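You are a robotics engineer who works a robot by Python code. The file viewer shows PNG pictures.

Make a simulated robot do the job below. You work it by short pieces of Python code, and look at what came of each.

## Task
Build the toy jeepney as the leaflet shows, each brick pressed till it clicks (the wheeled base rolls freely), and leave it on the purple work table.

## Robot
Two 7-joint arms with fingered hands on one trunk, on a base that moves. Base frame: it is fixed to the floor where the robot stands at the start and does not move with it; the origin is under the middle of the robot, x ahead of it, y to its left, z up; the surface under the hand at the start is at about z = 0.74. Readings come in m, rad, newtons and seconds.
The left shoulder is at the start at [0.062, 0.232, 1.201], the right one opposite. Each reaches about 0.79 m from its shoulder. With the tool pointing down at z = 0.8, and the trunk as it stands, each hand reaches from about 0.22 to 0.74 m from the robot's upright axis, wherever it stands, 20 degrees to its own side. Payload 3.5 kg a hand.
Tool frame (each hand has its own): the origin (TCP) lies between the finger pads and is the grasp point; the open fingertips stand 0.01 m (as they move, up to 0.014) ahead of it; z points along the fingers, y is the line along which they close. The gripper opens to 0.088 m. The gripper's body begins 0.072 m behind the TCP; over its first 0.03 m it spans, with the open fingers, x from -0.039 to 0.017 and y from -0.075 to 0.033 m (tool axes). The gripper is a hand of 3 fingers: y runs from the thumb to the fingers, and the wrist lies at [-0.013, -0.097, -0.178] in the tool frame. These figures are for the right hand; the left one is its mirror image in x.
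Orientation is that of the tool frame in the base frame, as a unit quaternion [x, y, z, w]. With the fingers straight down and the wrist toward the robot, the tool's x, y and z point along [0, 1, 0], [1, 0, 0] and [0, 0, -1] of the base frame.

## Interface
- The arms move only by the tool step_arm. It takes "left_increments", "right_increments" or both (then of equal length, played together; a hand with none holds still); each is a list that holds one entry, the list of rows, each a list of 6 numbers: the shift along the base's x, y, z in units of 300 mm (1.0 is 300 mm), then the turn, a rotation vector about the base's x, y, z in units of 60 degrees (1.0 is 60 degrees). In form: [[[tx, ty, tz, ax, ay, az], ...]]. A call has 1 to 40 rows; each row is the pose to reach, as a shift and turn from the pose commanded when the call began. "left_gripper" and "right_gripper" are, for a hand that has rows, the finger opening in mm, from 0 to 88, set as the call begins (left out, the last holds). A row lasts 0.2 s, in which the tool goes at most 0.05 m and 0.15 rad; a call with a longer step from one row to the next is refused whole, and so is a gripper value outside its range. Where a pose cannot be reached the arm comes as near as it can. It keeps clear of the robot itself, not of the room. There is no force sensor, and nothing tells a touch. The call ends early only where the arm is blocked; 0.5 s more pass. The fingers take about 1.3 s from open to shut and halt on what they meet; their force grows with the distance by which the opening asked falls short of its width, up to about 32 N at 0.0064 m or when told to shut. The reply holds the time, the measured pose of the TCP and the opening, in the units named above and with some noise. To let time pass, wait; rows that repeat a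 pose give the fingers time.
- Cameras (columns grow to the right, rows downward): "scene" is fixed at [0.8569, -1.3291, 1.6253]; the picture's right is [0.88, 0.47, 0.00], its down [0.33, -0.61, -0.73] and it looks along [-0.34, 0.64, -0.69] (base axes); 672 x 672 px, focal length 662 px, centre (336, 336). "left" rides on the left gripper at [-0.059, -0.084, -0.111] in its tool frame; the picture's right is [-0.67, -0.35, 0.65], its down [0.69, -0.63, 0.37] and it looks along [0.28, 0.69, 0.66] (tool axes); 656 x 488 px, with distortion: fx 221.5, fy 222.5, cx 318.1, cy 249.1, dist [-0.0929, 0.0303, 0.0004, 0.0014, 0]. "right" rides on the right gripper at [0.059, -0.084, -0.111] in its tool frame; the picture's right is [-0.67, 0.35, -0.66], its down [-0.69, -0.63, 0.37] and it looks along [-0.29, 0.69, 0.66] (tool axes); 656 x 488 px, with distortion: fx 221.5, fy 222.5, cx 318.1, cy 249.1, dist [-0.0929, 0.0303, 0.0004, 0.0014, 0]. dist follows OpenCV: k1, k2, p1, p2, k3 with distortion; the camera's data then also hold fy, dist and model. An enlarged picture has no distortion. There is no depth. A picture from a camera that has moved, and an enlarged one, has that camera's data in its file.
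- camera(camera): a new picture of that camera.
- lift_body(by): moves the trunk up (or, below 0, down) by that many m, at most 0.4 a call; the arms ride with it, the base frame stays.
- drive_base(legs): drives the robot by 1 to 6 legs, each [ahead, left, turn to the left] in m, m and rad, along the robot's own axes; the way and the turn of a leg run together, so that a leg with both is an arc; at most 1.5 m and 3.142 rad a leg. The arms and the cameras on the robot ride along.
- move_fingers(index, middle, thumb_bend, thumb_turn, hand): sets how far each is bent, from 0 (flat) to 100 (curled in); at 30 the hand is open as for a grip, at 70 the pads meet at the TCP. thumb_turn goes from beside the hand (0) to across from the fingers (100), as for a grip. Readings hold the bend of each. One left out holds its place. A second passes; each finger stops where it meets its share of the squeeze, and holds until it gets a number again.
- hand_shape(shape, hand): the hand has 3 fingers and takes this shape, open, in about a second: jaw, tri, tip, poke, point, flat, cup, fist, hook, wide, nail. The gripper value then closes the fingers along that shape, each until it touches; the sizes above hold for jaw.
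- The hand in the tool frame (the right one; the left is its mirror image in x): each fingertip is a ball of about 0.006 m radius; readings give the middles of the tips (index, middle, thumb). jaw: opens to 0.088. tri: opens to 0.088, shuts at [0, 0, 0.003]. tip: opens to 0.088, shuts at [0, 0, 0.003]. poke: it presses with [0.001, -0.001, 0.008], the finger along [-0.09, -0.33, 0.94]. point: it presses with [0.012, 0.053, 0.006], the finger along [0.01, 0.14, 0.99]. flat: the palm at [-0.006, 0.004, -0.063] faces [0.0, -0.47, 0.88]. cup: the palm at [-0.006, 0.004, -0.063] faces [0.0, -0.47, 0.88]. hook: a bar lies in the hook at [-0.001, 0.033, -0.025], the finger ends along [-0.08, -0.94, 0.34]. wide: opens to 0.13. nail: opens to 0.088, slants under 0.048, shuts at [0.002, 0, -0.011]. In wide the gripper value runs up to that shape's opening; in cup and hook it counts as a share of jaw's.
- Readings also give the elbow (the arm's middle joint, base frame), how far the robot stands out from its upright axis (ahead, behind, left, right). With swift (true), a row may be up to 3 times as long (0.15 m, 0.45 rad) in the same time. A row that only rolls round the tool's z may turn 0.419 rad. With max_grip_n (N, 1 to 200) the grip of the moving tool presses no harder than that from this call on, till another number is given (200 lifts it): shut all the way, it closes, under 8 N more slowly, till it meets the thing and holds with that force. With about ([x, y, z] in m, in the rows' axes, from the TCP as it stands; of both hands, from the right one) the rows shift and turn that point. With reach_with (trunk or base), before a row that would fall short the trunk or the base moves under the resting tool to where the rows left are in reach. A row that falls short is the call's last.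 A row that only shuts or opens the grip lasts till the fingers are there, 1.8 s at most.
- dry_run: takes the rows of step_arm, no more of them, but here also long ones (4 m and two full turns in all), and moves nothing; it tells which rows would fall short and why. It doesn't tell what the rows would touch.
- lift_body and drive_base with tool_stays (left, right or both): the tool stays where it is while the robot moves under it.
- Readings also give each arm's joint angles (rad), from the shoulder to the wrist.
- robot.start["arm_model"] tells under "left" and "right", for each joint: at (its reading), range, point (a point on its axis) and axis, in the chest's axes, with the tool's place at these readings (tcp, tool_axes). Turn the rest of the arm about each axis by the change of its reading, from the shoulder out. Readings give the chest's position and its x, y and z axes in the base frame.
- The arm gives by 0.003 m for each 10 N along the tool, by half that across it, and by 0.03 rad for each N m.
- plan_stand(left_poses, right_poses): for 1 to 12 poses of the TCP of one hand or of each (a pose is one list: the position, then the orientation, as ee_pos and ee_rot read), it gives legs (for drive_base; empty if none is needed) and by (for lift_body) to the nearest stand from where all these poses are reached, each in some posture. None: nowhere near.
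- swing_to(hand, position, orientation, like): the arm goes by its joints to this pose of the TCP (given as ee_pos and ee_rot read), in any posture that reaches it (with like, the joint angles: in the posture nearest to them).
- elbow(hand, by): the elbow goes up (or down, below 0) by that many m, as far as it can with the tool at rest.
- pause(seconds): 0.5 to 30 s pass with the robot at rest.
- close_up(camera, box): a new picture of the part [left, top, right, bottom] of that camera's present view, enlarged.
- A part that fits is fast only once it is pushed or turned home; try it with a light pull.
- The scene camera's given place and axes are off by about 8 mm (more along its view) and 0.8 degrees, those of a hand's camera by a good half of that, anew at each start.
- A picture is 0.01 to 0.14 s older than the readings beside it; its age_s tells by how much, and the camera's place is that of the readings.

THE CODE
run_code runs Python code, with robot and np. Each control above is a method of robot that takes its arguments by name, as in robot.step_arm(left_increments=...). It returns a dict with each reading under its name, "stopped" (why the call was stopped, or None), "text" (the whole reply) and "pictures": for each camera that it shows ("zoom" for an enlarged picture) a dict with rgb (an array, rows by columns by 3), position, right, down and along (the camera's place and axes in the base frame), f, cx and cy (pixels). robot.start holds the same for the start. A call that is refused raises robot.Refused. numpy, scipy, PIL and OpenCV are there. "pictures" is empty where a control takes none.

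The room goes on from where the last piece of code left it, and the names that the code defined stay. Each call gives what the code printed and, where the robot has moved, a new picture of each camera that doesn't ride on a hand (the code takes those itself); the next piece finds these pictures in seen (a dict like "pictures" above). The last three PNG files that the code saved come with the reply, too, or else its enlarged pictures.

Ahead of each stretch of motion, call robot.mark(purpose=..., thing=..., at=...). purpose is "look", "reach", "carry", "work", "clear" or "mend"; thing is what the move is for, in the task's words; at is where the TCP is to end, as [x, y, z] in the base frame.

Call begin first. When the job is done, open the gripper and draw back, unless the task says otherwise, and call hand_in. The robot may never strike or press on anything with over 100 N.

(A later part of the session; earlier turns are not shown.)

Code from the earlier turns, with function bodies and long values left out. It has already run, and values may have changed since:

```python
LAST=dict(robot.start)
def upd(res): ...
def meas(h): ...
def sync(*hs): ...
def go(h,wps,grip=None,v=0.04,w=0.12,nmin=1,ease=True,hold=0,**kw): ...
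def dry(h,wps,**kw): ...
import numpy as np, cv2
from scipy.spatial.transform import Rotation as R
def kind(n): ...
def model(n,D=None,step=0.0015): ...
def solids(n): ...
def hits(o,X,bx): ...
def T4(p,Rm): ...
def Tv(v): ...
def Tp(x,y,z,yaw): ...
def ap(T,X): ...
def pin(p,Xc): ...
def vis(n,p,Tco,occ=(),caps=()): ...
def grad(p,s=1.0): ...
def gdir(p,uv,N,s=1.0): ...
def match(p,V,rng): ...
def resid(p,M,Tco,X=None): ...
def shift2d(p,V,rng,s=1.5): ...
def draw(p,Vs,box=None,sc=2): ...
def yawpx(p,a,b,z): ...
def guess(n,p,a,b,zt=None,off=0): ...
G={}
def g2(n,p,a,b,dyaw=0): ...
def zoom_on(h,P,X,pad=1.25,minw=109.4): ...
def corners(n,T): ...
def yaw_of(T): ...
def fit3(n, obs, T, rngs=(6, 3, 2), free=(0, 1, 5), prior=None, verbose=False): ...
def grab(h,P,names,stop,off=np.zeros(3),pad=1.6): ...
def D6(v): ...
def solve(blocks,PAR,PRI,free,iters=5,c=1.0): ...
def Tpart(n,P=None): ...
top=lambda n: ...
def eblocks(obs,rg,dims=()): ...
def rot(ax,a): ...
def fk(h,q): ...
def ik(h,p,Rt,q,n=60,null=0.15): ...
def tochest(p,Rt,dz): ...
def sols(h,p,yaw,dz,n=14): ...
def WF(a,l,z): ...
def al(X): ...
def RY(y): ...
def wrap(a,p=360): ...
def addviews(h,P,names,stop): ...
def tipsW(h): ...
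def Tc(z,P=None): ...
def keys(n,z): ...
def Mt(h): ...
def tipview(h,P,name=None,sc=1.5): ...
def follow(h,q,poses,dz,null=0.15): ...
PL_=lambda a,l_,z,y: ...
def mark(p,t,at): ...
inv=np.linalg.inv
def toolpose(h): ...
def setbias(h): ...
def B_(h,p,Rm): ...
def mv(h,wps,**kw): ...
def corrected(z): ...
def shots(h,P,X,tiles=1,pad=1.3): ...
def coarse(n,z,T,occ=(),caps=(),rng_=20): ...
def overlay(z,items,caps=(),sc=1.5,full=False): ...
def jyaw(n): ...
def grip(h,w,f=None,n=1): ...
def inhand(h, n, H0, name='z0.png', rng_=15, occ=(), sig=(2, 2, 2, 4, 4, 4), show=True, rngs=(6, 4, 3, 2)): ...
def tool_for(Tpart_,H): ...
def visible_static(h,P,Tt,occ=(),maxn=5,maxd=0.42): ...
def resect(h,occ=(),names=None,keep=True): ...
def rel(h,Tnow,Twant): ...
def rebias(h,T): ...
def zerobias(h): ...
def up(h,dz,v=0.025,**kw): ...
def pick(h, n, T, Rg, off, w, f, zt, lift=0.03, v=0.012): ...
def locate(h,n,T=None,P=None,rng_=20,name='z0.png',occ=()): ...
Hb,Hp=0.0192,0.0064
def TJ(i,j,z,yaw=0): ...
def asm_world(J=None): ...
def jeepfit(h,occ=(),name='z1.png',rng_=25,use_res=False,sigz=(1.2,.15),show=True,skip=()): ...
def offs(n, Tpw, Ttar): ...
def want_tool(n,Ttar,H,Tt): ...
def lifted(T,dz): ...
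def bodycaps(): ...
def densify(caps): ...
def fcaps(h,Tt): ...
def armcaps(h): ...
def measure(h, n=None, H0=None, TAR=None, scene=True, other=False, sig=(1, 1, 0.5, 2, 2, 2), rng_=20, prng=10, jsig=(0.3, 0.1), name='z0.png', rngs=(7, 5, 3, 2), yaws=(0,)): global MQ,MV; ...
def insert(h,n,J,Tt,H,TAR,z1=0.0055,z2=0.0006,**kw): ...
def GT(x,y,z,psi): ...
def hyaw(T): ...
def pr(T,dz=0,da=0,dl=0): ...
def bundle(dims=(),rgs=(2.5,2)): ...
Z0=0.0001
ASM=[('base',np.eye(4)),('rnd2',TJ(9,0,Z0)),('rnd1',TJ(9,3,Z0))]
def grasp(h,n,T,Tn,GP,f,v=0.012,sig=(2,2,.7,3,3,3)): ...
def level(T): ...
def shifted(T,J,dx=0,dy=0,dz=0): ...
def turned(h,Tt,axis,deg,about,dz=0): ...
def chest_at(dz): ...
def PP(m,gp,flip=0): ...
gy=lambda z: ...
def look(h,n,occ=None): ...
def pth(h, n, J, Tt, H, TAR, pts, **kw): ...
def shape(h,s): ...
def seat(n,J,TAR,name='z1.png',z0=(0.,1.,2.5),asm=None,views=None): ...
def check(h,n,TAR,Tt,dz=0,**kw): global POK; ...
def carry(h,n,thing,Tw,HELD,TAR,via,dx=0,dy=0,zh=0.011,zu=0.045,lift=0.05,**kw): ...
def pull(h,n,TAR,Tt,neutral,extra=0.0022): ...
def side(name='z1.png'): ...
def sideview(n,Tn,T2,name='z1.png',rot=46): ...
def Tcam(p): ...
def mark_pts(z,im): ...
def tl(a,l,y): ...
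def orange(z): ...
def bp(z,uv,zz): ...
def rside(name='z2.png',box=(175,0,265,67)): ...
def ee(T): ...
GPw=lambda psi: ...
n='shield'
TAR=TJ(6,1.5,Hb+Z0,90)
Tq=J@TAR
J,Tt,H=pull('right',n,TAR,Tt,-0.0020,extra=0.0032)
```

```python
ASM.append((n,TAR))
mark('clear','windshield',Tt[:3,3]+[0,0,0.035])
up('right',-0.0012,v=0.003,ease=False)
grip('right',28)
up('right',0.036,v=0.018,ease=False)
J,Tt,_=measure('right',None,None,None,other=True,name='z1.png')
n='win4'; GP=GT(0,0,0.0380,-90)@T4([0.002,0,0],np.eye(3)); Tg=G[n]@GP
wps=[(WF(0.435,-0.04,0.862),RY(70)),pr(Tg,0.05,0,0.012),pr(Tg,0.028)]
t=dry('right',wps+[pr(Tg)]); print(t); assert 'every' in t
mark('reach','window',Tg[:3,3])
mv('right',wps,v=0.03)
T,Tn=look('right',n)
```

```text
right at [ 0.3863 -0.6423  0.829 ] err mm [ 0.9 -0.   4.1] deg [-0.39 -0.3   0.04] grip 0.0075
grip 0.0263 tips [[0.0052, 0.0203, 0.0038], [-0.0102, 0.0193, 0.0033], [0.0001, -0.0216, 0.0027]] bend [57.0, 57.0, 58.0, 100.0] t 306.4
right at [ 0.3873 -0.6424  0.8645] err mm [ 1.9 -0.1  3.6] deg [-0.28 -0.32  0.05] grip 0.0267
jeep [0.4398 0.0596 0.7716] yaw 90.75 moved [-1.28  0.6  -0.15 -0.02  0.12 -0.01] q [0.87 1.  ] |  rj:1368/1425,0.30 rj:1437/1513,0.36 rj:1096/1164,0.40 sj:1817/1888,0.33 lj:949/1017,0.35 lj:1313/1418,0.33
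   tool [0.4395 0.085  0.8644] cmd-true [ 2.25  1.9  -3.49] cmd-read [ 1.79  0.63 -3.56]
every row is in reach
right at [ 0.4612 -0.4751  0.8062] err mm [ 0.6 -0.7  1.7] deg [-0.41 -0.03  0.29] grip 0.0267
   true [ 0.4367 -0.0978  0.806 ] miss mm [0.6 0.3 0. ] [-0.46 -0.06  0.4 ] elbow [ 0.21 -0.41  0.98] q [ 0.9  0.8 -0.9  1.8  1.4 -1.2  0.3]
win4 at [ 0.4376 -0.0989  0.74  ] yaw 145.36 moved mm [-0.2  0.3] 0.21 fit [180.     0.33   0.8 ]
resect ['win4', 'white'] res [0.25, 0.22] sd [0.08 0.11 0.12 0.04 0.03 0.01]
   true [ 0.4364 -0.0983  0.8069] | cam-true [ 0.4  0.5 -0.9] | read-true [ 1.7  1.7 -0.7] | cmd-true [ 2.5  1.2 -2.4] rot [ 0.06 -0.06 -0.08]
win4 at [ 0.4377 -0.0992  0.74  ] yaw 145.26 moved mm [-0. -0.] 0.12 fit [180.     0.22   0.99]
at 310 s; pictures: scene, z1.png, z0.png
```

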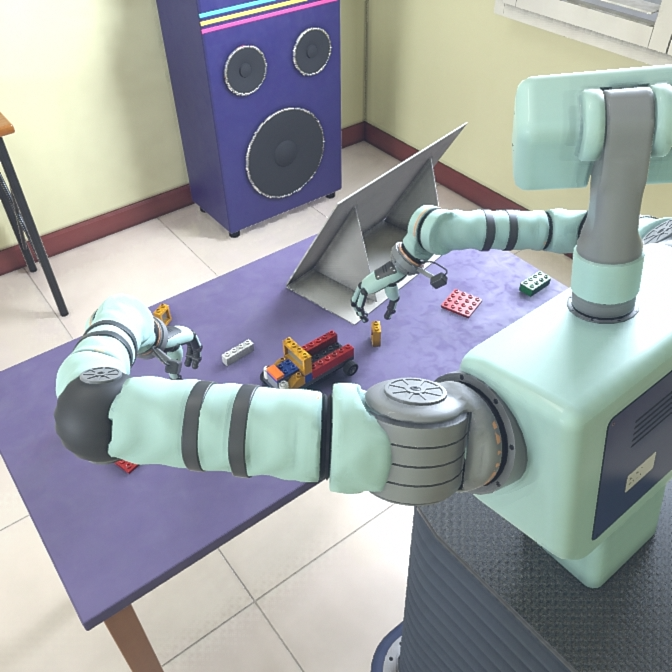

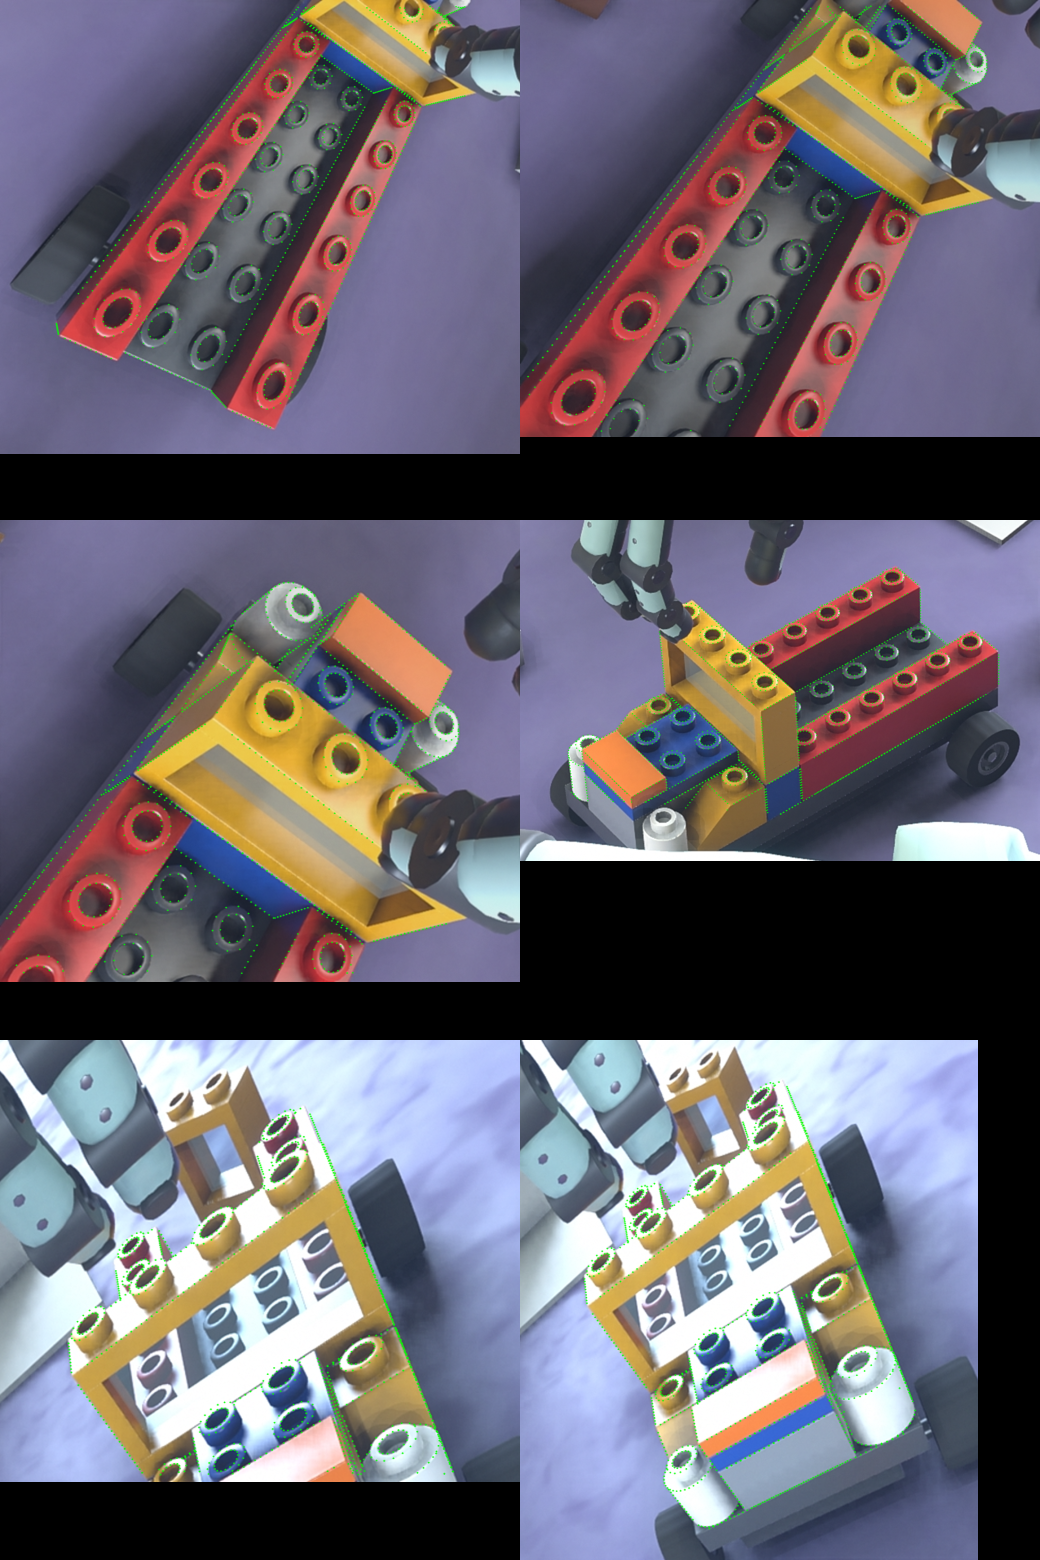

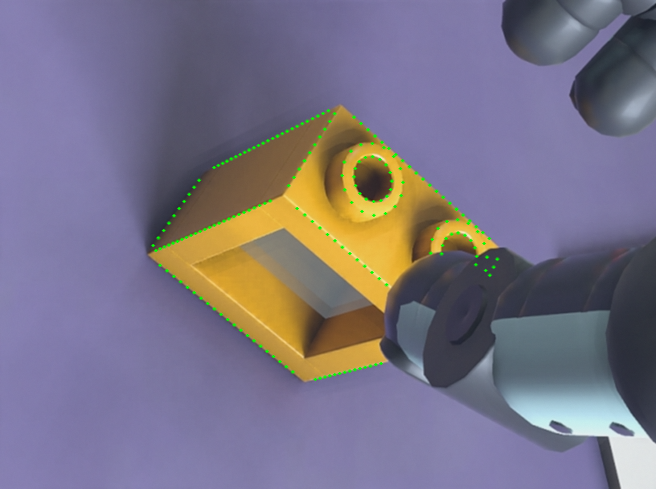

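```python
Tw,HELD=grasp('right',n,T,Tn,GP,10)
print('tips in part',(ap(inv(HELD),np.array(LAST['right_fingertips']))*1e3).round(1))
assert 0.006<LAST['right_grip_width']<0.016
TAR=TJ(0.5,0,Hb+Z0,0)
J,Tt,H=carry('right',n,'window',Tw,HELD,TAR,[],dx=0,dy=0,zh=0.0085,zu=0.022,lift=0.062,other=True)
print('tips in part',(ap(inv(H),np.array(LAST['right_fingertips']))*1e3).round(1))
```

```text
right at [ 0.4637 -0.4749  0.7782] err mm [ 3.  -0.2  2.6] deg [-0.38  0.13 -0.11] grip 0.0267
grip 0.0089 tips [[0.0042, 0.0091, 0.0042], [-0.0089, 0.0113, 0.0028], [0.0002, -0.0132, 0.0031]] bend [66.0, 66.0, 64.0, 100.0] t 312.6
win4 in hand: change mm/deg [-1.09 -0.88  0.24  1.52 -0.14 -3.3 ] sd [0.06 0.08 0.14 0.07 0.06 0.07] fit 152 0.18 0.93
tips in part [[  6.7 -10.   34.3]
 [ -6.5 -11.4  35.7]
 [  4.   12.5  34.8]]
place yaw -2.6
right at [ 0.3997 -0.552   0.839 ] err mm [4.  0.  2.7] deg [0.03 0.1  0.11] grip 0.0085
   true [ 0.4649 -0.0013  0.8391] miss mm [-0.2 -0.2  1.3] [-0.02  0.03  0.1 ] elbow [ 0.26 -0.28  0.96] q [ 1.1  0.4 -0.9  1.7  1.  -2.   1.9]
jeep [0.44   0.0594 0.7714] yaw 90.8 moved [ 0.22 -0.19 -0.29 -0.01  0.14  0.05] q [0.83 0.88] |  rj:1094/1136,0.38 rj:1688/1805,0.40 rj:1695/1854,0.37 rp:149/156,0.29 sj:1837/1916,0.31 sp:152/158,0.23 lj:871/924,0.39 lj:1240/1330,0.35 lp:171/194,0.21
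   tool [ 0.465  -0.0011  0.8386] cmd-true [ 2.88  1.   -2.34] cmd-read [ 3.68  1.59 -2.74]
   in hand [-4.21 -1.57 38.24] change [-0.66 -0.08  0.02  0.3  -1.19  0.13] sd [0.04 0.05 0.08 0.05 0.05 0.06]
   >> win4 off mm [-0.8   0.58  9.64] deg [ 0.11  1.04 -0.11]
tips in part [[  6.2 -10.2  34.9]
 [ -6.2 -11.4  35.7]
 [  3.7  13.6  34.9]]
at 316 s; pictures: scene, z0.png, z1.png
```

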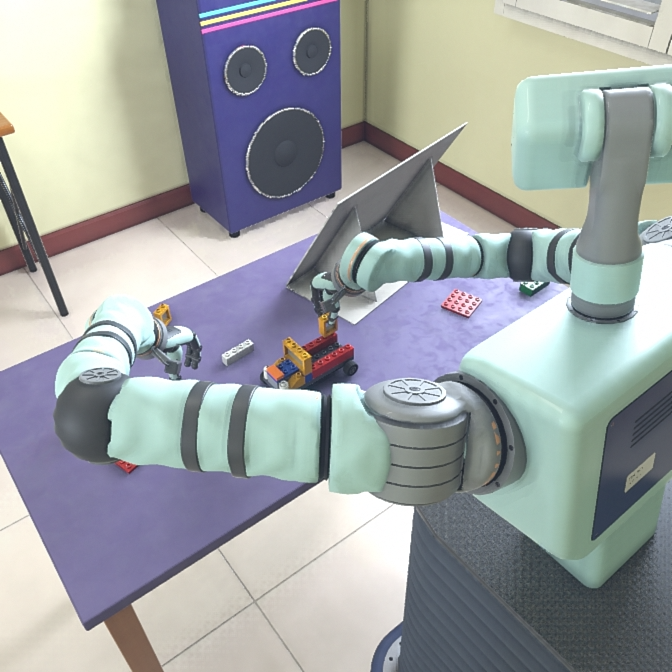

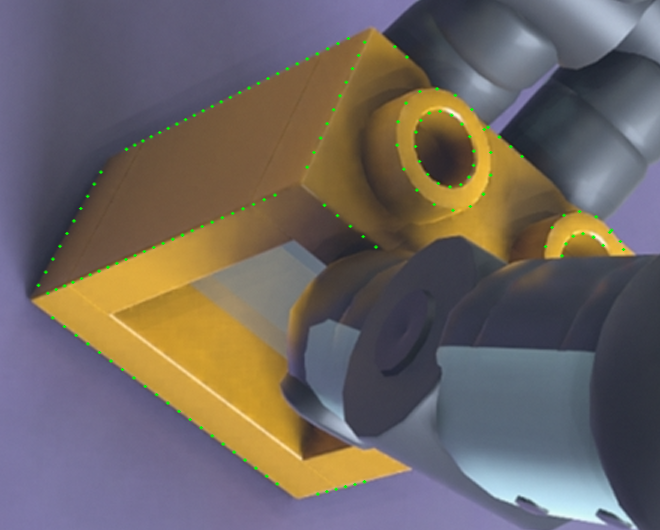

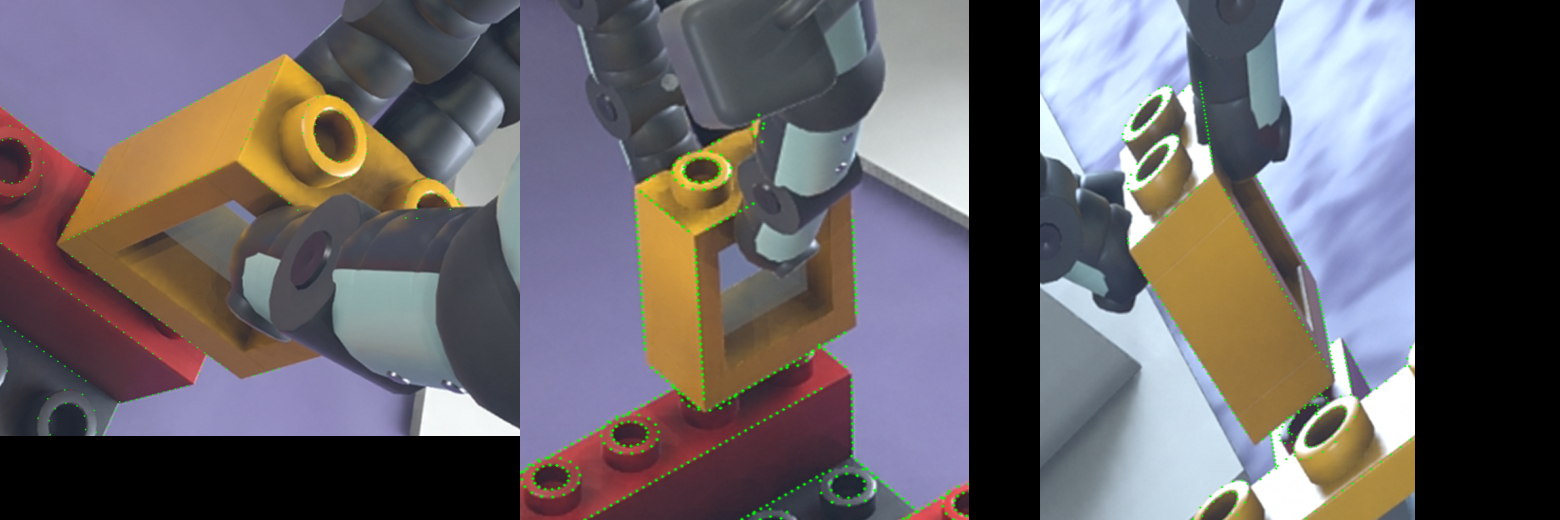

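```python
def offv(Tt,H,J,TAR):
    D=inv(J@TAR)@Tt@H; return np.r_[D[:3,3]*1e3,np.degrees(R.from_matrix(D[:3,:3]).as_rotvec())]
def settle(h,n,J,Tt,H,TAR,zs=6.0,other=True):
    pth(h,n,J,Tt,H,TAR,[(0,0,zs,0,0,0,3)])
    J,Tt,H=measure(h,n,H,TAR,name='z0.png',sig=(1,1,.5,2,2,2),other=other)
    o=offv(Tt,H,J,TAR); assert MQ[0]>0.6 and MQ[1]>0.55 and abs(o[:2]).max()<1.8 and o[2]>4.5,(MQ,o)
    pth(h,n,J,Tt,H,TAR,[(0,0,5.2,0,0,0,2),(0,0,1.8,0,0,0,3)])
    return measure(h,n,H,TAR,name='z1.png',sig=(1,1,1,2,2,2),other=other)
J,Tt,H=settle('right',n,J,Tt,H,TAR)
```

```text
grip 0.0085 q [ 1.13  0.41 -0.95  1.69  1.   -1.94  1.9 ]
jeep [0.4399 0.0594 0.7714] yaw 90.8 moved [-0.04  0.01 -0.31 -0.01  0.12 -0.  ] q [0.83 0.84] |  rj:1090/1129,0.37 rj:1685/1787,0.42 rj:1649/1814,0.36 rp:148/160,0.27 sj:1794/1891,0.30 sp:152/153,0.20 lj:840/892,0.40 lj:1215/1299,0.34 lp:164/171,0.24
   tool [ 0.465  -0.001   0.8341] cmd-true [ 3.41  1.05 -1.39] cmd-read [ 3.36  0.8  -3.11]
   in hand [-4.21 -1.59 38.22] change [ 0.   -0.02 -0.02  0.01  0.01 -0.05] sd [0.04 0.05 0.08 0.05 0.05 0.06]
   >> win4 off mm [-0.14  0.51  5.11] deg [ 0.02  0.15 -0.09]
grip 0.0086 q [ 1.12  0.41 -0.95  1.69  0.99 -1.92  1.89]
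jeep [0.44   0.0593 0.7714] yaw 90.79 moved [ 0.09 -0.06 -0.32 -0.    0.11 -0.  ] q [0.83 0.83] |  rj:1113/1147,0.38 rj:1740/1823,0.41 rj:1756/1917,0.34 rp:151/166,0.26 sj:1794/1899,0.30 sp:152/152,0.20 lj:864/910,0.39 lj:1229/1316,0.34 lp:154/169,0.19
   tool [ 0.4669 -0.0008  0.8325] cmd-true [ 1.99  0.83 -3.11] cmd-read [ 1.55  0.1  -4.71]
   in hand [-4.29 -2.06 37.71] change [-0.06 -0.16 -0.49  0.93 -0.1   0.01] sd [0.04 0.05 0.08 0.05 0.05 0.05]
   >> win4 off mm [ 0.31 -1.02  4.01] deg [ 0.66 -0.13 -0.07]
at 318 s; pictures: scene, z0.png, z1.png
```

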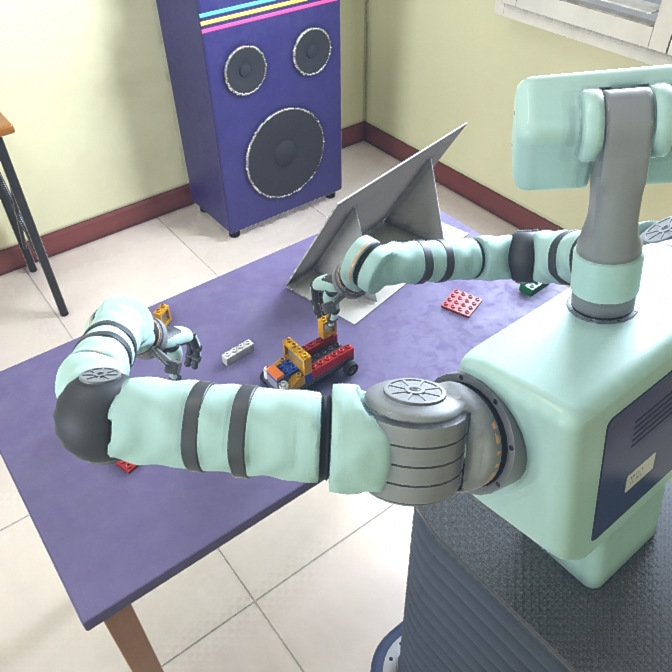

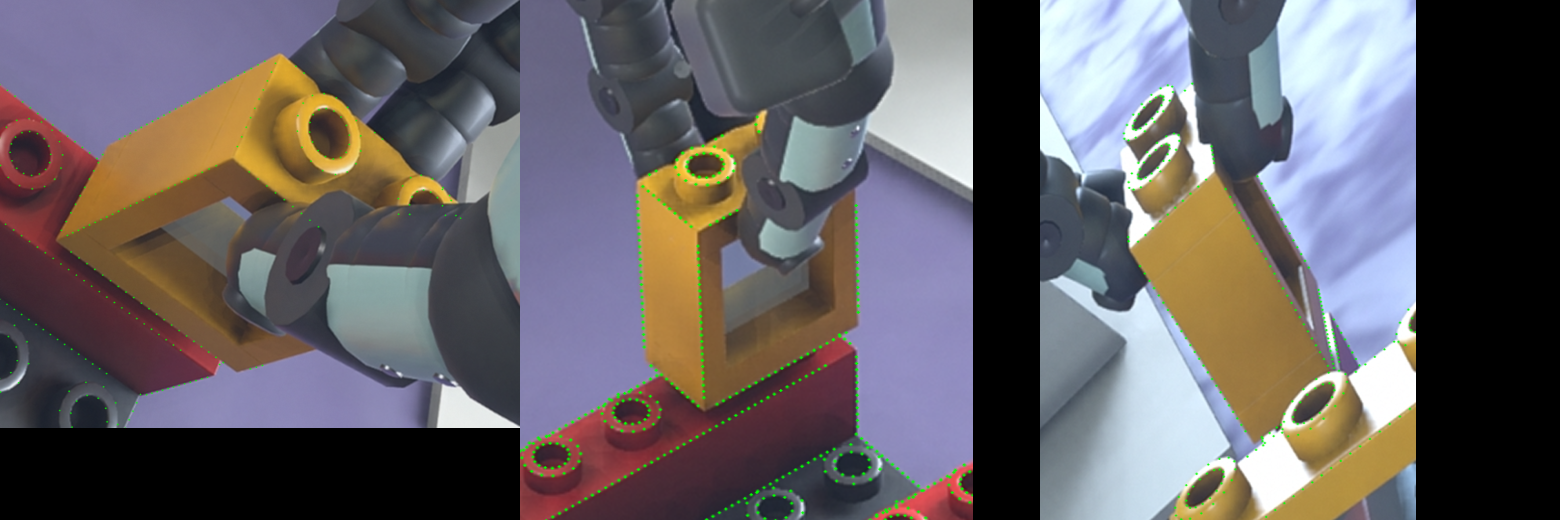

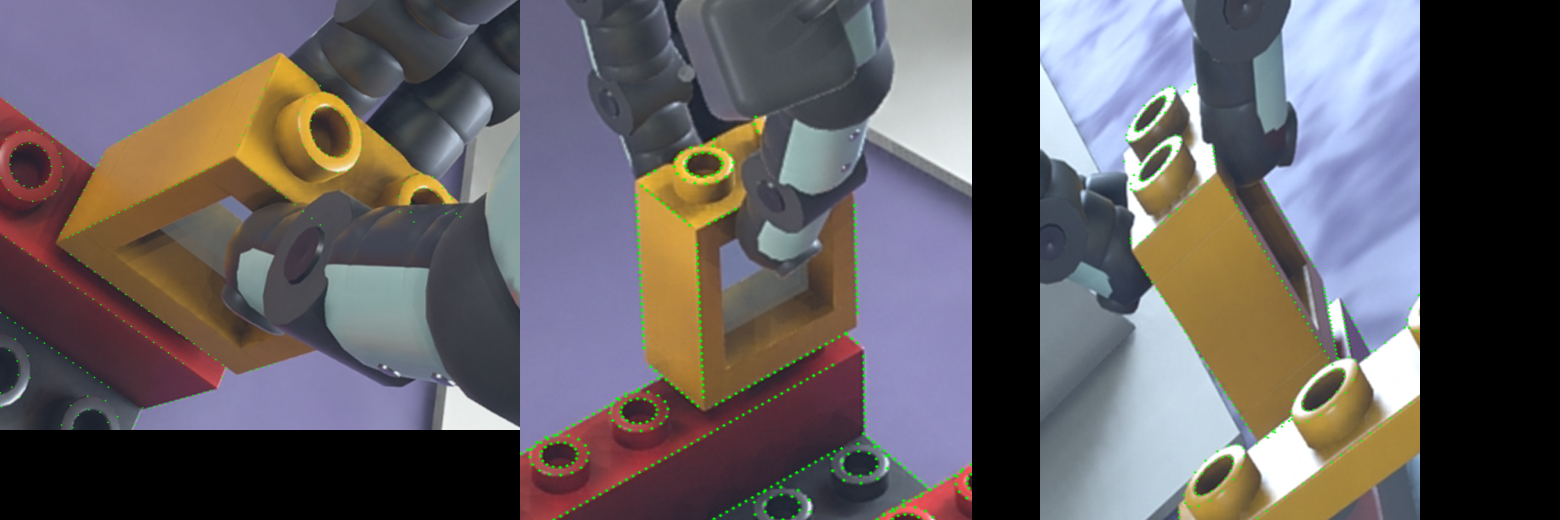

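```python
pth('right',n,J,Tt,H,TAR,[(0,0.2,4.6,0,0,0,3),(0,0.2,3.4,0,0,0,2)])
J,Tt,H=measure('right',n,H,TAR,name='z1.png',sig=(1,1,1,2,2,2),other=True)
```

```text
grip 0.0086 q [ 1.12  0.41 -0.96  1.7   0.97 -1.92  1.9 ]
jeep [0.44   0.0594 0.7714] yaw 90.78 moved [-0.04  0.08 -0.31 -0.02  0.13 -0.01] q [0.84 0.87] |  rj:1093/1127,0.38 rj:1696/1790,0.42 rj:1686/1831,0.37 rp:142/157,0.24 sj:1799/1901,0.31 sp:149/153,0.23 lj:890/946,0.37 lj:1272/1354,0.33 lp:154/171,0.21
   tool [ 0.4647 -0.0008  0.8314] cmd-true [ 2.5   0.61 -2.66] cmd-read [ 2.47  0.19 -3.42]
   in hand [-4.65 -1.31 37.8 ] change [-0.19  0.36  0.08 -1.2  -0.49 -0.11] sd [0.04 0.05 0.08 0.05 0.05 0.06]
   >> win4 off mm [-0.18 -0.1   2.84] deg [-1.22  0.44 -0.01]
at 319 s; pictures: scene, z1.png
```

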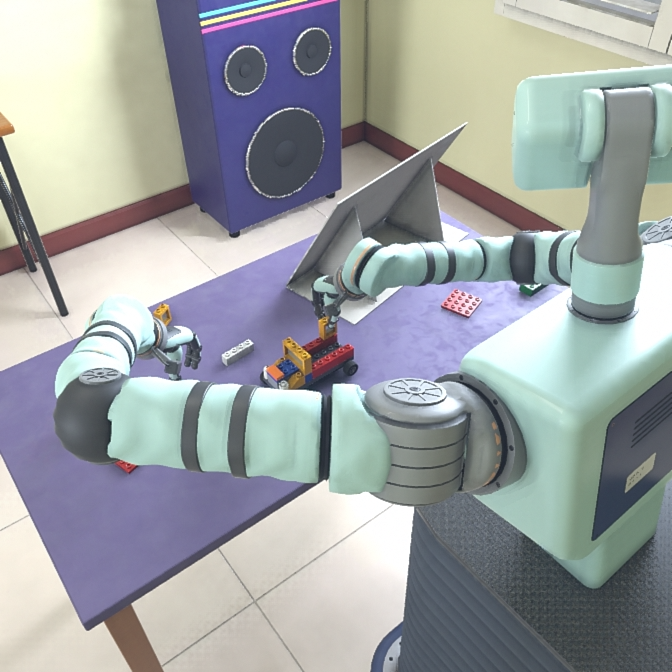

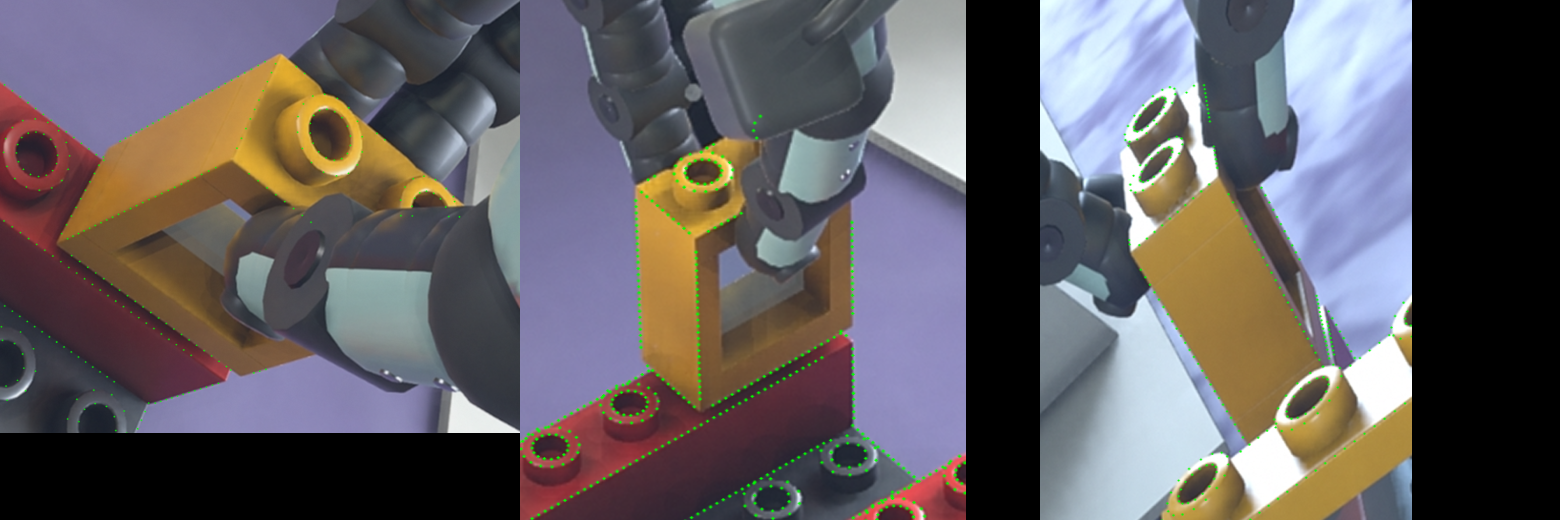

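```python
def press(h,n,J,Tt,H,TAR,dz,f,other=True):
    o=offv(Tt,H,J,TAR); Tq=J@TAR
    # straighten the part about its foot while going down
    Rm=Tq[:3,:3]@R.from_rotvec(-np.radians([o[3],o[4],0])*0.6).as_matrix()@Tq[:3,:3].T
    c=Tq[:3,3]; Tw_=T4(c+Rm@(Tt[:3,3]-c)+[0,0,dz],Rm@Tt[:3,:3])
    go(h,[rel(h,Tt,Tw_)],v=0.0017,w=0.02,ease=False,grip=0,max_grip_n=f)
    return check(h,n,TAR,Tt,other=other,jsig=(1.5,2))
mark('work','window',Tt[:3,3]-[0,0,0.003])
J,Tt,H=press('right',n,J,Tt,H,TAR,-0.0075,18)
o=offv(Tt,H,J,TAR); assert o[2]<0.35,o
J,Tt,H=pull('right',n,TAR,Tt,-0.0018,extra=0.0032)
```

```text
right at [ 0.3983 -0.552   0.8283] err mm [ 2.4 -0.2  7. ] deg [ 0.01  0.4  -0.19] grip 0.0069
jeep [0.4402 0.0587 0.7708] yaw 90.77 moved [ 0.21 -0.71 -0.9  -0.02  0.22 -0.01] q [0.85 0.86] |  rj:1105/1139,0.36 rj:1710/1805,0.41 rj:1718/1867,0.36 rp:145/154,0.27 sj:1817/1902,0.28 sp:150/152,0.23 lj:918/965,0.37 lj:1280/1364,0.33 lp:144/155,0.21
   tool [ 0.4651 -0.0012  0.8268] cmd-true [ 2.6   0.81 -5.47] cmd-read [ 2.23  0.77 -7.  ]
   in hand [-5.11 -0.96 36.73] change [-0.85  0.31  0.7  -0.22  0.02  0.01] sd [0.04 0.05 0.08 0.05 0.05 0.06]
   SEAT win4 z -0.12 xy [-0.15 -0.04] tilt [-0.46 -0.16  0.02] corners [-0.1  -0.23 -0.01 -0.14] fit 415 441 0.24
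right at [ 0.3973 -0.5524  0.8289] err mm [ 1.4 -0.6  0.7] deg [ 0.03  0.15 -0.13] grip 0.0067
jeep [0.4402 0.0589 0.7709] yaw 90.67 moved [-0.02  0.16 -0.8  -0.11  0.2  -0.1 ] q [0.85 0.9 ] |  rj:1087/1116,0.36 rj:1692/1786,0.40 rj:1704/1837,0.36 rp:139/145,0.18 sj:1761/1845,0.27 sp:146/146,0.17
   tool [ 0.4651 -0.0009  0.8283] cmd-true [ 2.59  0.57 -0.16] cmd-read [ 1.47  0.01 -0.73]
   in hand [-5.26 -0.84 38.35] change [ 0.88  0.05  0.3  -0.15  0.05  0.21] sd [0.06 0.08 0.14 0.07 0.05 0.07]
   SEAT win4 z -0.05 xy [-0.12 -0.01] tilt [-0.46 -0.15 -0.05] corners [-0.03 -0.16  0.05 -0.08] fit 269 290 0.27
at 322 s; pictures: scene, z0.png, z1.png
```

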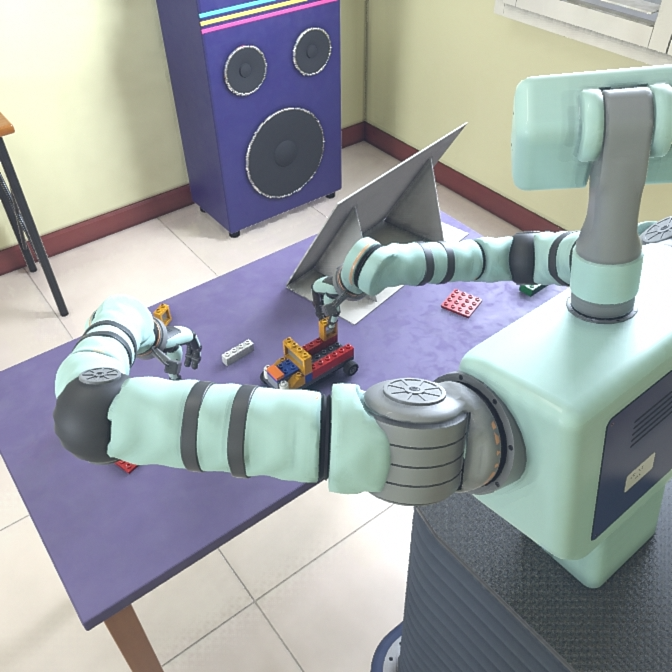

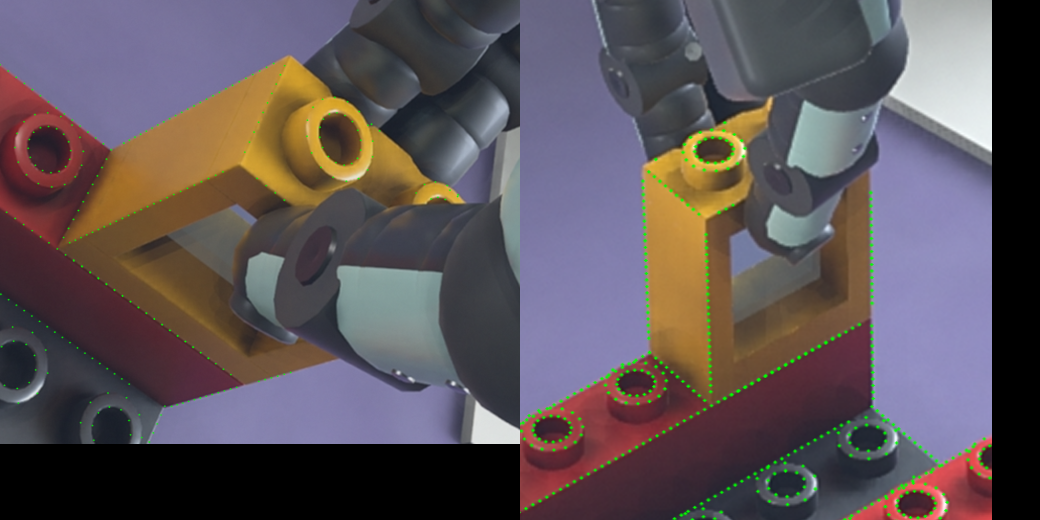

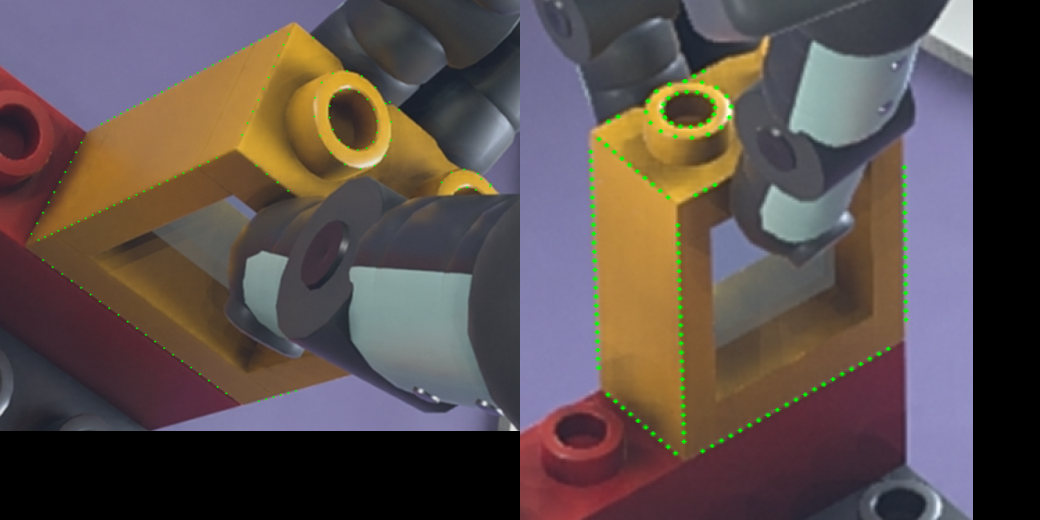

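```python
up('right',0.0016,v=0.005,ease=False)
J,Tt,H=check('right',n,TAR,Tt,jsig=(2,3))
```

```text
right at [ 0.3983 -0.5526  0.8312] err mm [ 2.4 -0.8  1.4] deg [-0.03  0.25 -0.13] grip 0.0067
jeep [0.4405 0.0579 0.7718] yaw 90.89 moved [ 0.36 -1.02  0.06 -1.08  0.19  0.21] q [0.84 0.88] |  rj:1092/1129,0.37 rj:1698/1788,0.38 rj:1675/1809,0.36 rp:142/152,0.17 sj:1764/1850,0.27 sp:148/151,0.20
   tool [ 0.4657 -0.0009  0.8303] cmd-true [ 2.01  0.57 -0.49] cmd-read [ 2.46  0.22 -1.43]
   in hand [-5.86 -0.84 38.23] change [ 0.08  0.08 -1.18 -0.21 -0.92 -0.22] sd [0.06 0.09 0.14 0.07 0.06 0.07]
   SEAT win4 z -0.02 xy [-0.12 -0.  ] tilt [-0.44 -0.15 -0.04] corners [ 0.   -0.12  0.08 -0.04] fit 276 293 0.26
at 322 s; pictures: scene, z0.png, z1.png
```

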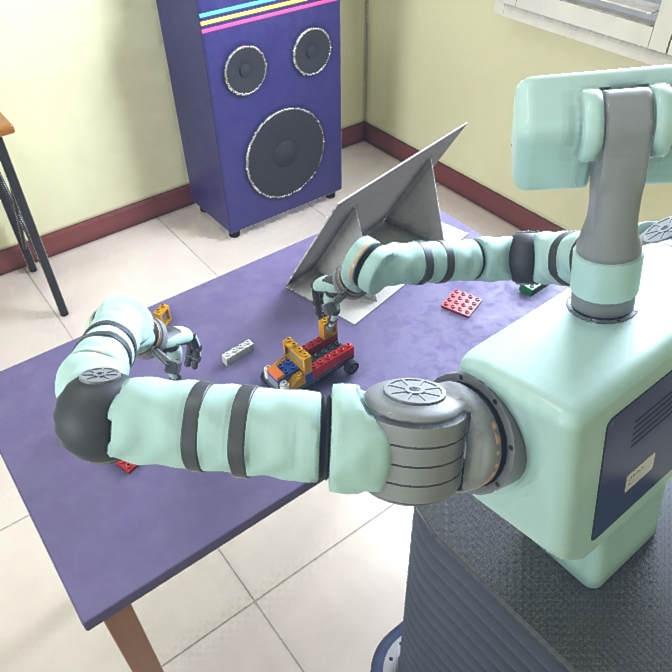

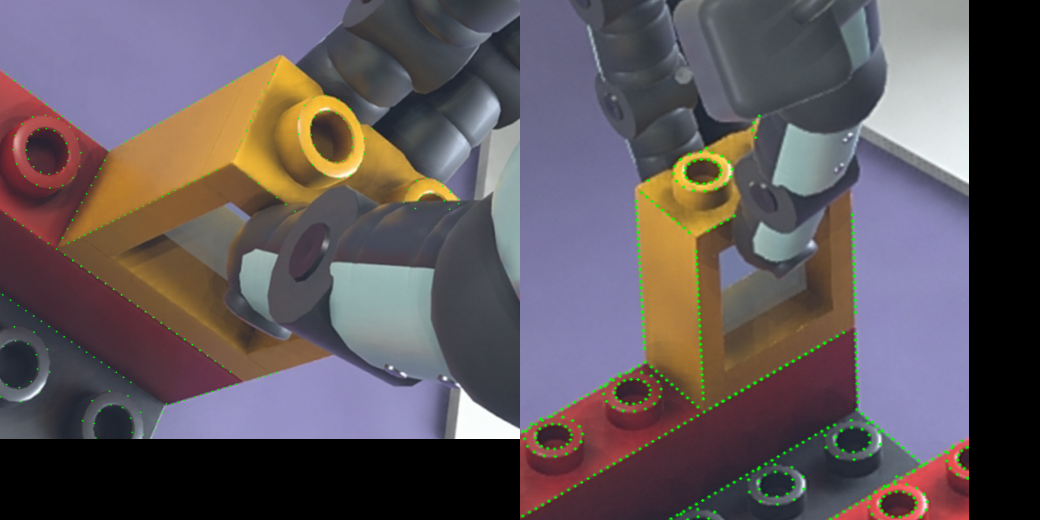

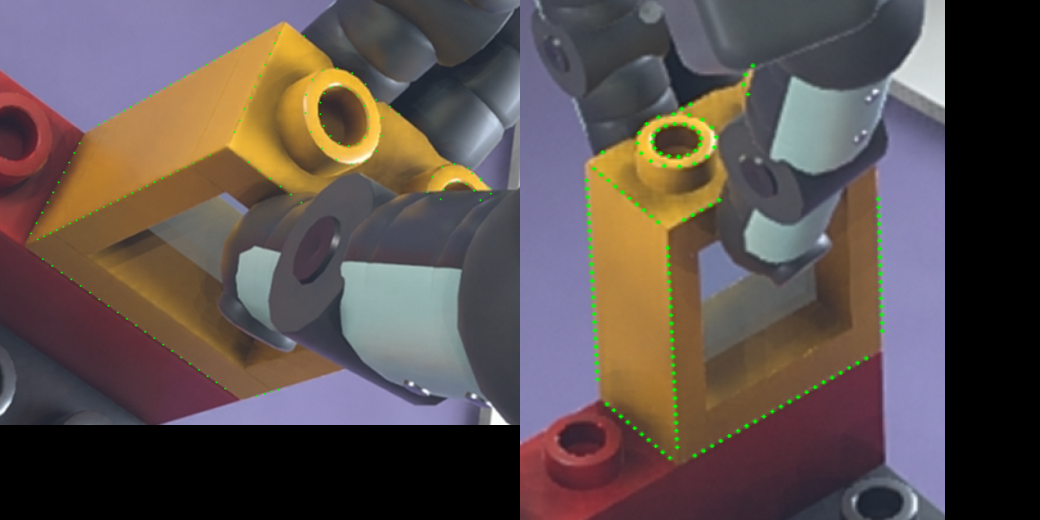

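```python
def release(h,n,TAR,Tt,thing,down=-0.0018,w=28,dz=0.036):
    ASM.append((n,TAR)); mark('clear',thing,Tt[:3,3]+[0,0,dz])
    up(h,down,v=0.003,ease=False); grip(h,w); up(h,dz,v=0.018,ease=False)
release('right',n,TAR,Tt,'window')
J,Tt,_=measure('right',None,None,None,other=False,name='z1.png')
qR=np.array(LAST['right_joint angles'])
GPr=GT(0,0,0.0098,90); Tg=G['rpl2']@GPr; print(hyaw(Tg))
for dz in (0,-0.09,-0.15,-0.17,-0.19):
    o=follow('right',qR,[pr(Tg,0.035),pr(Tg),pr(G['base']@TJ(1.5,1.5,3*Hb)@GT(0,0,0.0098,-90))],dz)
    print(dz,[(round(e*1e3,1),round(mg,2)) for q,e,mg,el in o],o[0][3].round(2))
```

```text
right at [ 0.3986 -0.5527  0.8294] err mm [ 2.7 -0.9  1.4] deg [ 0.03  0.15 -0.19] grip 0.0067
grip 0.0274 tips [[0.0036, 0.0201, 0.004], [-0.0105, 0.0195, 0.0042], [0.0003, -0.0209, 0.0025]] bend [57.0, 58.0, 57.0, 100.0] t 324.2
right at [ 0.399  -0.5523  0.8664] err mm [ 3.1 -0.5  2.4] deg [-0.07  0.09 -0.19] grip 0.027
jeep [0.4392 0.0594 0.7716] yaw 90.25 moved [-1.29  1.55 -0.14 -0.02  0.08 -0.64] q [0.81 1.  ] |  rj:1248/1287,0.39 rj:1836/1956,0.41 rj:1419/1574,0.35 sj:1976/2051,0.35
   tool [ 0.4647 -0.0015  0.8654] cmd-true [ 3.04  1.14 -1.4 ] cmd-read [ 2.99  0.77 -2.43]
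17.77101385528934
0 [(np.float64(0.0), np.float64(0.56)), (np.float64(0.0), np.float64(0.63)), (np.float64(0.0), np.float64(0.76))] [ 0.09 -0.51  1.04]
-0.09 [(np.float64(0.0), np.float64(0.31)), (np.float64(0.0), np.float64(0.34)), (np.float64(0.0), np.float64(0.54))] [ 0.1  -0.53  0.98]
-0.15 [(np.float64(0.0), np.float64(0.22)), (np.float64(0.0), np.float64(0.22)), (np.float64(0.0), np.float64(0.47))] [ 0.1  -0.53  0.91]
-0.17 [(np.float64(0.0), np.float64(0.21)), (np.float64(0.0), np.float64(0.19)), (np.float64(0.0), np.float64(0.46))] [ 0.11 -0.53  0.88]
-0.19 [(np.float64(0.0), np.float64(0.19)), (np.float64(0.0), np.float64(0.17)), (np.float64(0.0), np.float64(0.46))] [ 0.12 -0.53  0.86]
at 325 s; pictures: scene, z1.png
```

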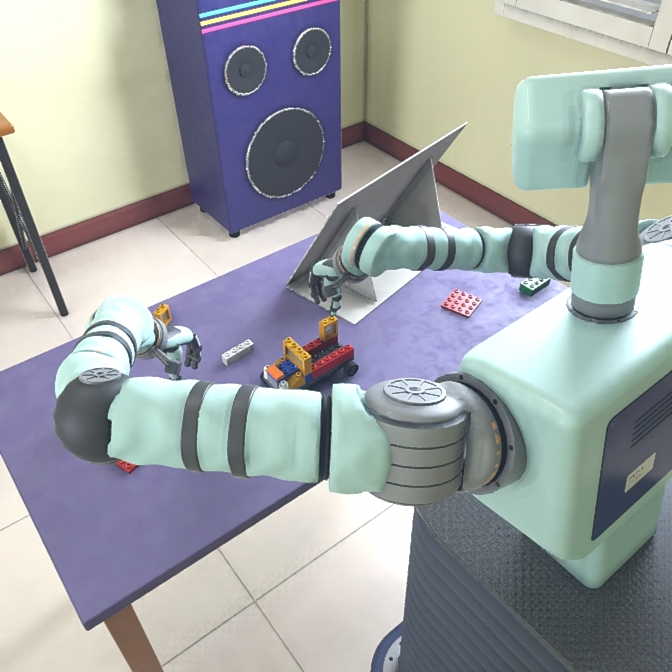

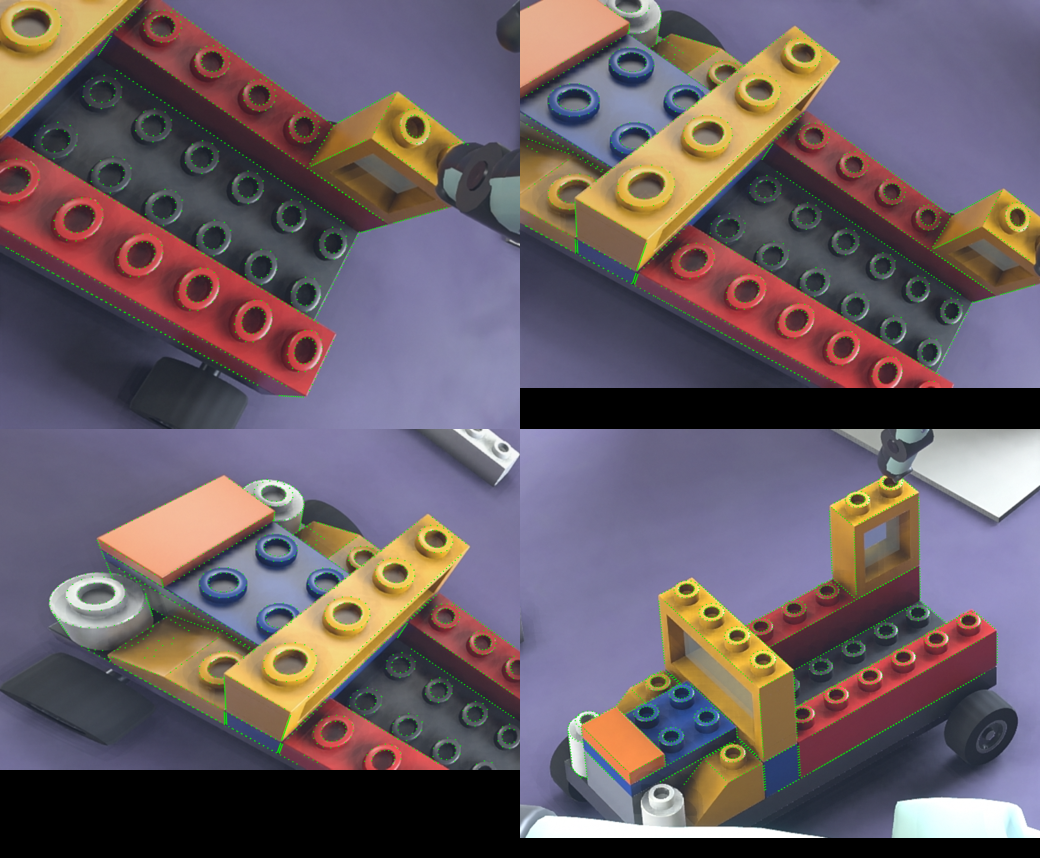

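```python
wps=[(WF(0.415,-0.05,0.865),RY(8)),pr(Tg,0.06,0,0.04),pr(Tg,0.040)]
t=dry('right',wps); assert 'every' in t,t
mark('reach','red 4x4 plate',Tg[:3,3])
mv('right',wps,v=0.04)
mark('reach','window',(G['win3']@GPw(90))[:3,3])
res=upd(robot.lift_body(by=-0.16,tool_stays='both')); print(res['text'][:300],res['stopped'])
sync()
print(al(meas('left')[0]),al(meas('right')[0]),al(LAST['left_elbow']),al(LAST['right_elbow']),LAST['chest position'])
print(np.round(LAST['left_joint angles'],2),np.round(LAST['right_joint angles'],2))
for m,s in (('win3',90),('win1',90),('win2',90)):
    Tm=G[m]@GPw(s); print(m,round(hyaw(Tm)),dry('left',[B_('left',*pr(Tm,0.028)),B_('left',*pr(Tm))]))
```

```text
right at [ 0.5692 -0.291   0.7923] err mm [ 2.1 -0.7  4. ] deg [-0.39  0.26 -0.21] grip 0.027
   true [ 0.4114 -0.3093  0.7903] miss mm [ 0.5 -0.1  0.5] [-0.39  0.22 -0.05] elbow [ 0.09 -0.51  1.02] q [ 0.5  1.3 -0.6  2.   1.2 -1.   0.8]
clock: 331.6
left_ee_pos: [0.2613, -0.7828, 0.8395]
left_ee_rot: [-0.059, 0.998, 0.0, -0.001]
left_grip_width: 0.0283
left_shape: jaw
left_bend: [58.0, 57.0, 58.0, 100.0]
left_fingertips: [[-0.0047, 0.0199, 0.003], [0.01, 0.0199, 0.003], [0.0005, -0.0208, 0.0034]]
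left_joint angles: [2.077, 1.679, - None
[0.50032825 0.26501197 0.8395    ] [ 0.41219048 -0.30881966  0.7932    ] [0.20856139 0.49538164 1.0129    ] [ 0.09646809 -0.46441588  1.1101    ] [0.8016, -0.7279, 0.9301]
[ 2.08  1.68 -1.48  1.84  2.47 -1.15 -0.21] [ 0.74  2.35 -0.46  2.36  1.79 -0.47  0.7 ]
win3 -45 every row is in reach
win1 1 every row is in reach
win2 31 every row is in reach
at 332 s; pictures: scene
```

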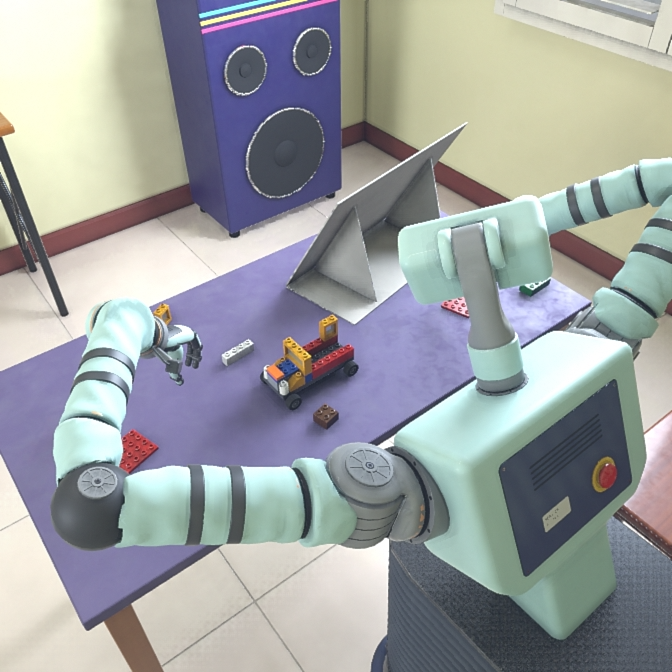

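```python
n='win3'
def GPW(m):
    c=[GT(0,0,0.0378,s)@T4([-0.001,0,0],np.eye(3)) for s in (90,-90)]
    return min(c,key=lambda g:abs(hyaw(G[m]@g)))
GP=GPW(n); Tg=G[n]@GP
mv('left',[pr(Tg,0.045,-0.01,-0.015),pr(Tg,0.028)],v=0.035)
T,Tn=look('left',n)
print((inv(Tn)@T)[:3,3].round(4))
```

```text
left at [ 0.1236 -0.8801  0.8032] err mm [-0.2 -0.8 -0.6] deg [ 0.18 -0.32  0.21] grip 0.0283
   true [0.5871 0.4084 0.8028] miss mm [ 1.  1. -3.] [ 0.16 -0.2   0.13] elbow [0.24 0.49 0.99] q [ 1.9  1.6 -1.5  1.3  2.6 -1.2 -0.5]
win3 at [0.5867 0.4074 0.74  ] yaw -135.25 moved mm [-0.1 -0.7] 0.05 fit [187.     0.28   0.97]
resect ['win3', 'win1', 'white', 'win2'] res [0.29, 0.26, 0.36, 0.38] sd [0.05 0.03 0.07 0.01 0.01 0.01]
   true [0.5872 0.4091 0.8028] | cam-true [-0.1 -0.7 -0.1] | read-true [ 1.2 -0.3  0.4] | cmd-true [ 1.4 -1.2  1. ] rot [-0.05 -0.04 -0.02]
win3 at [0.5869 0.4081 0.74  ] yaw -135.3 moved mm [ 0.1 -0. ] 0.0 fit [187.     0.3    0.96]
[-0.0009 -0.0005  0.0628]
at 333 s; pictures: scene, z0.png
```

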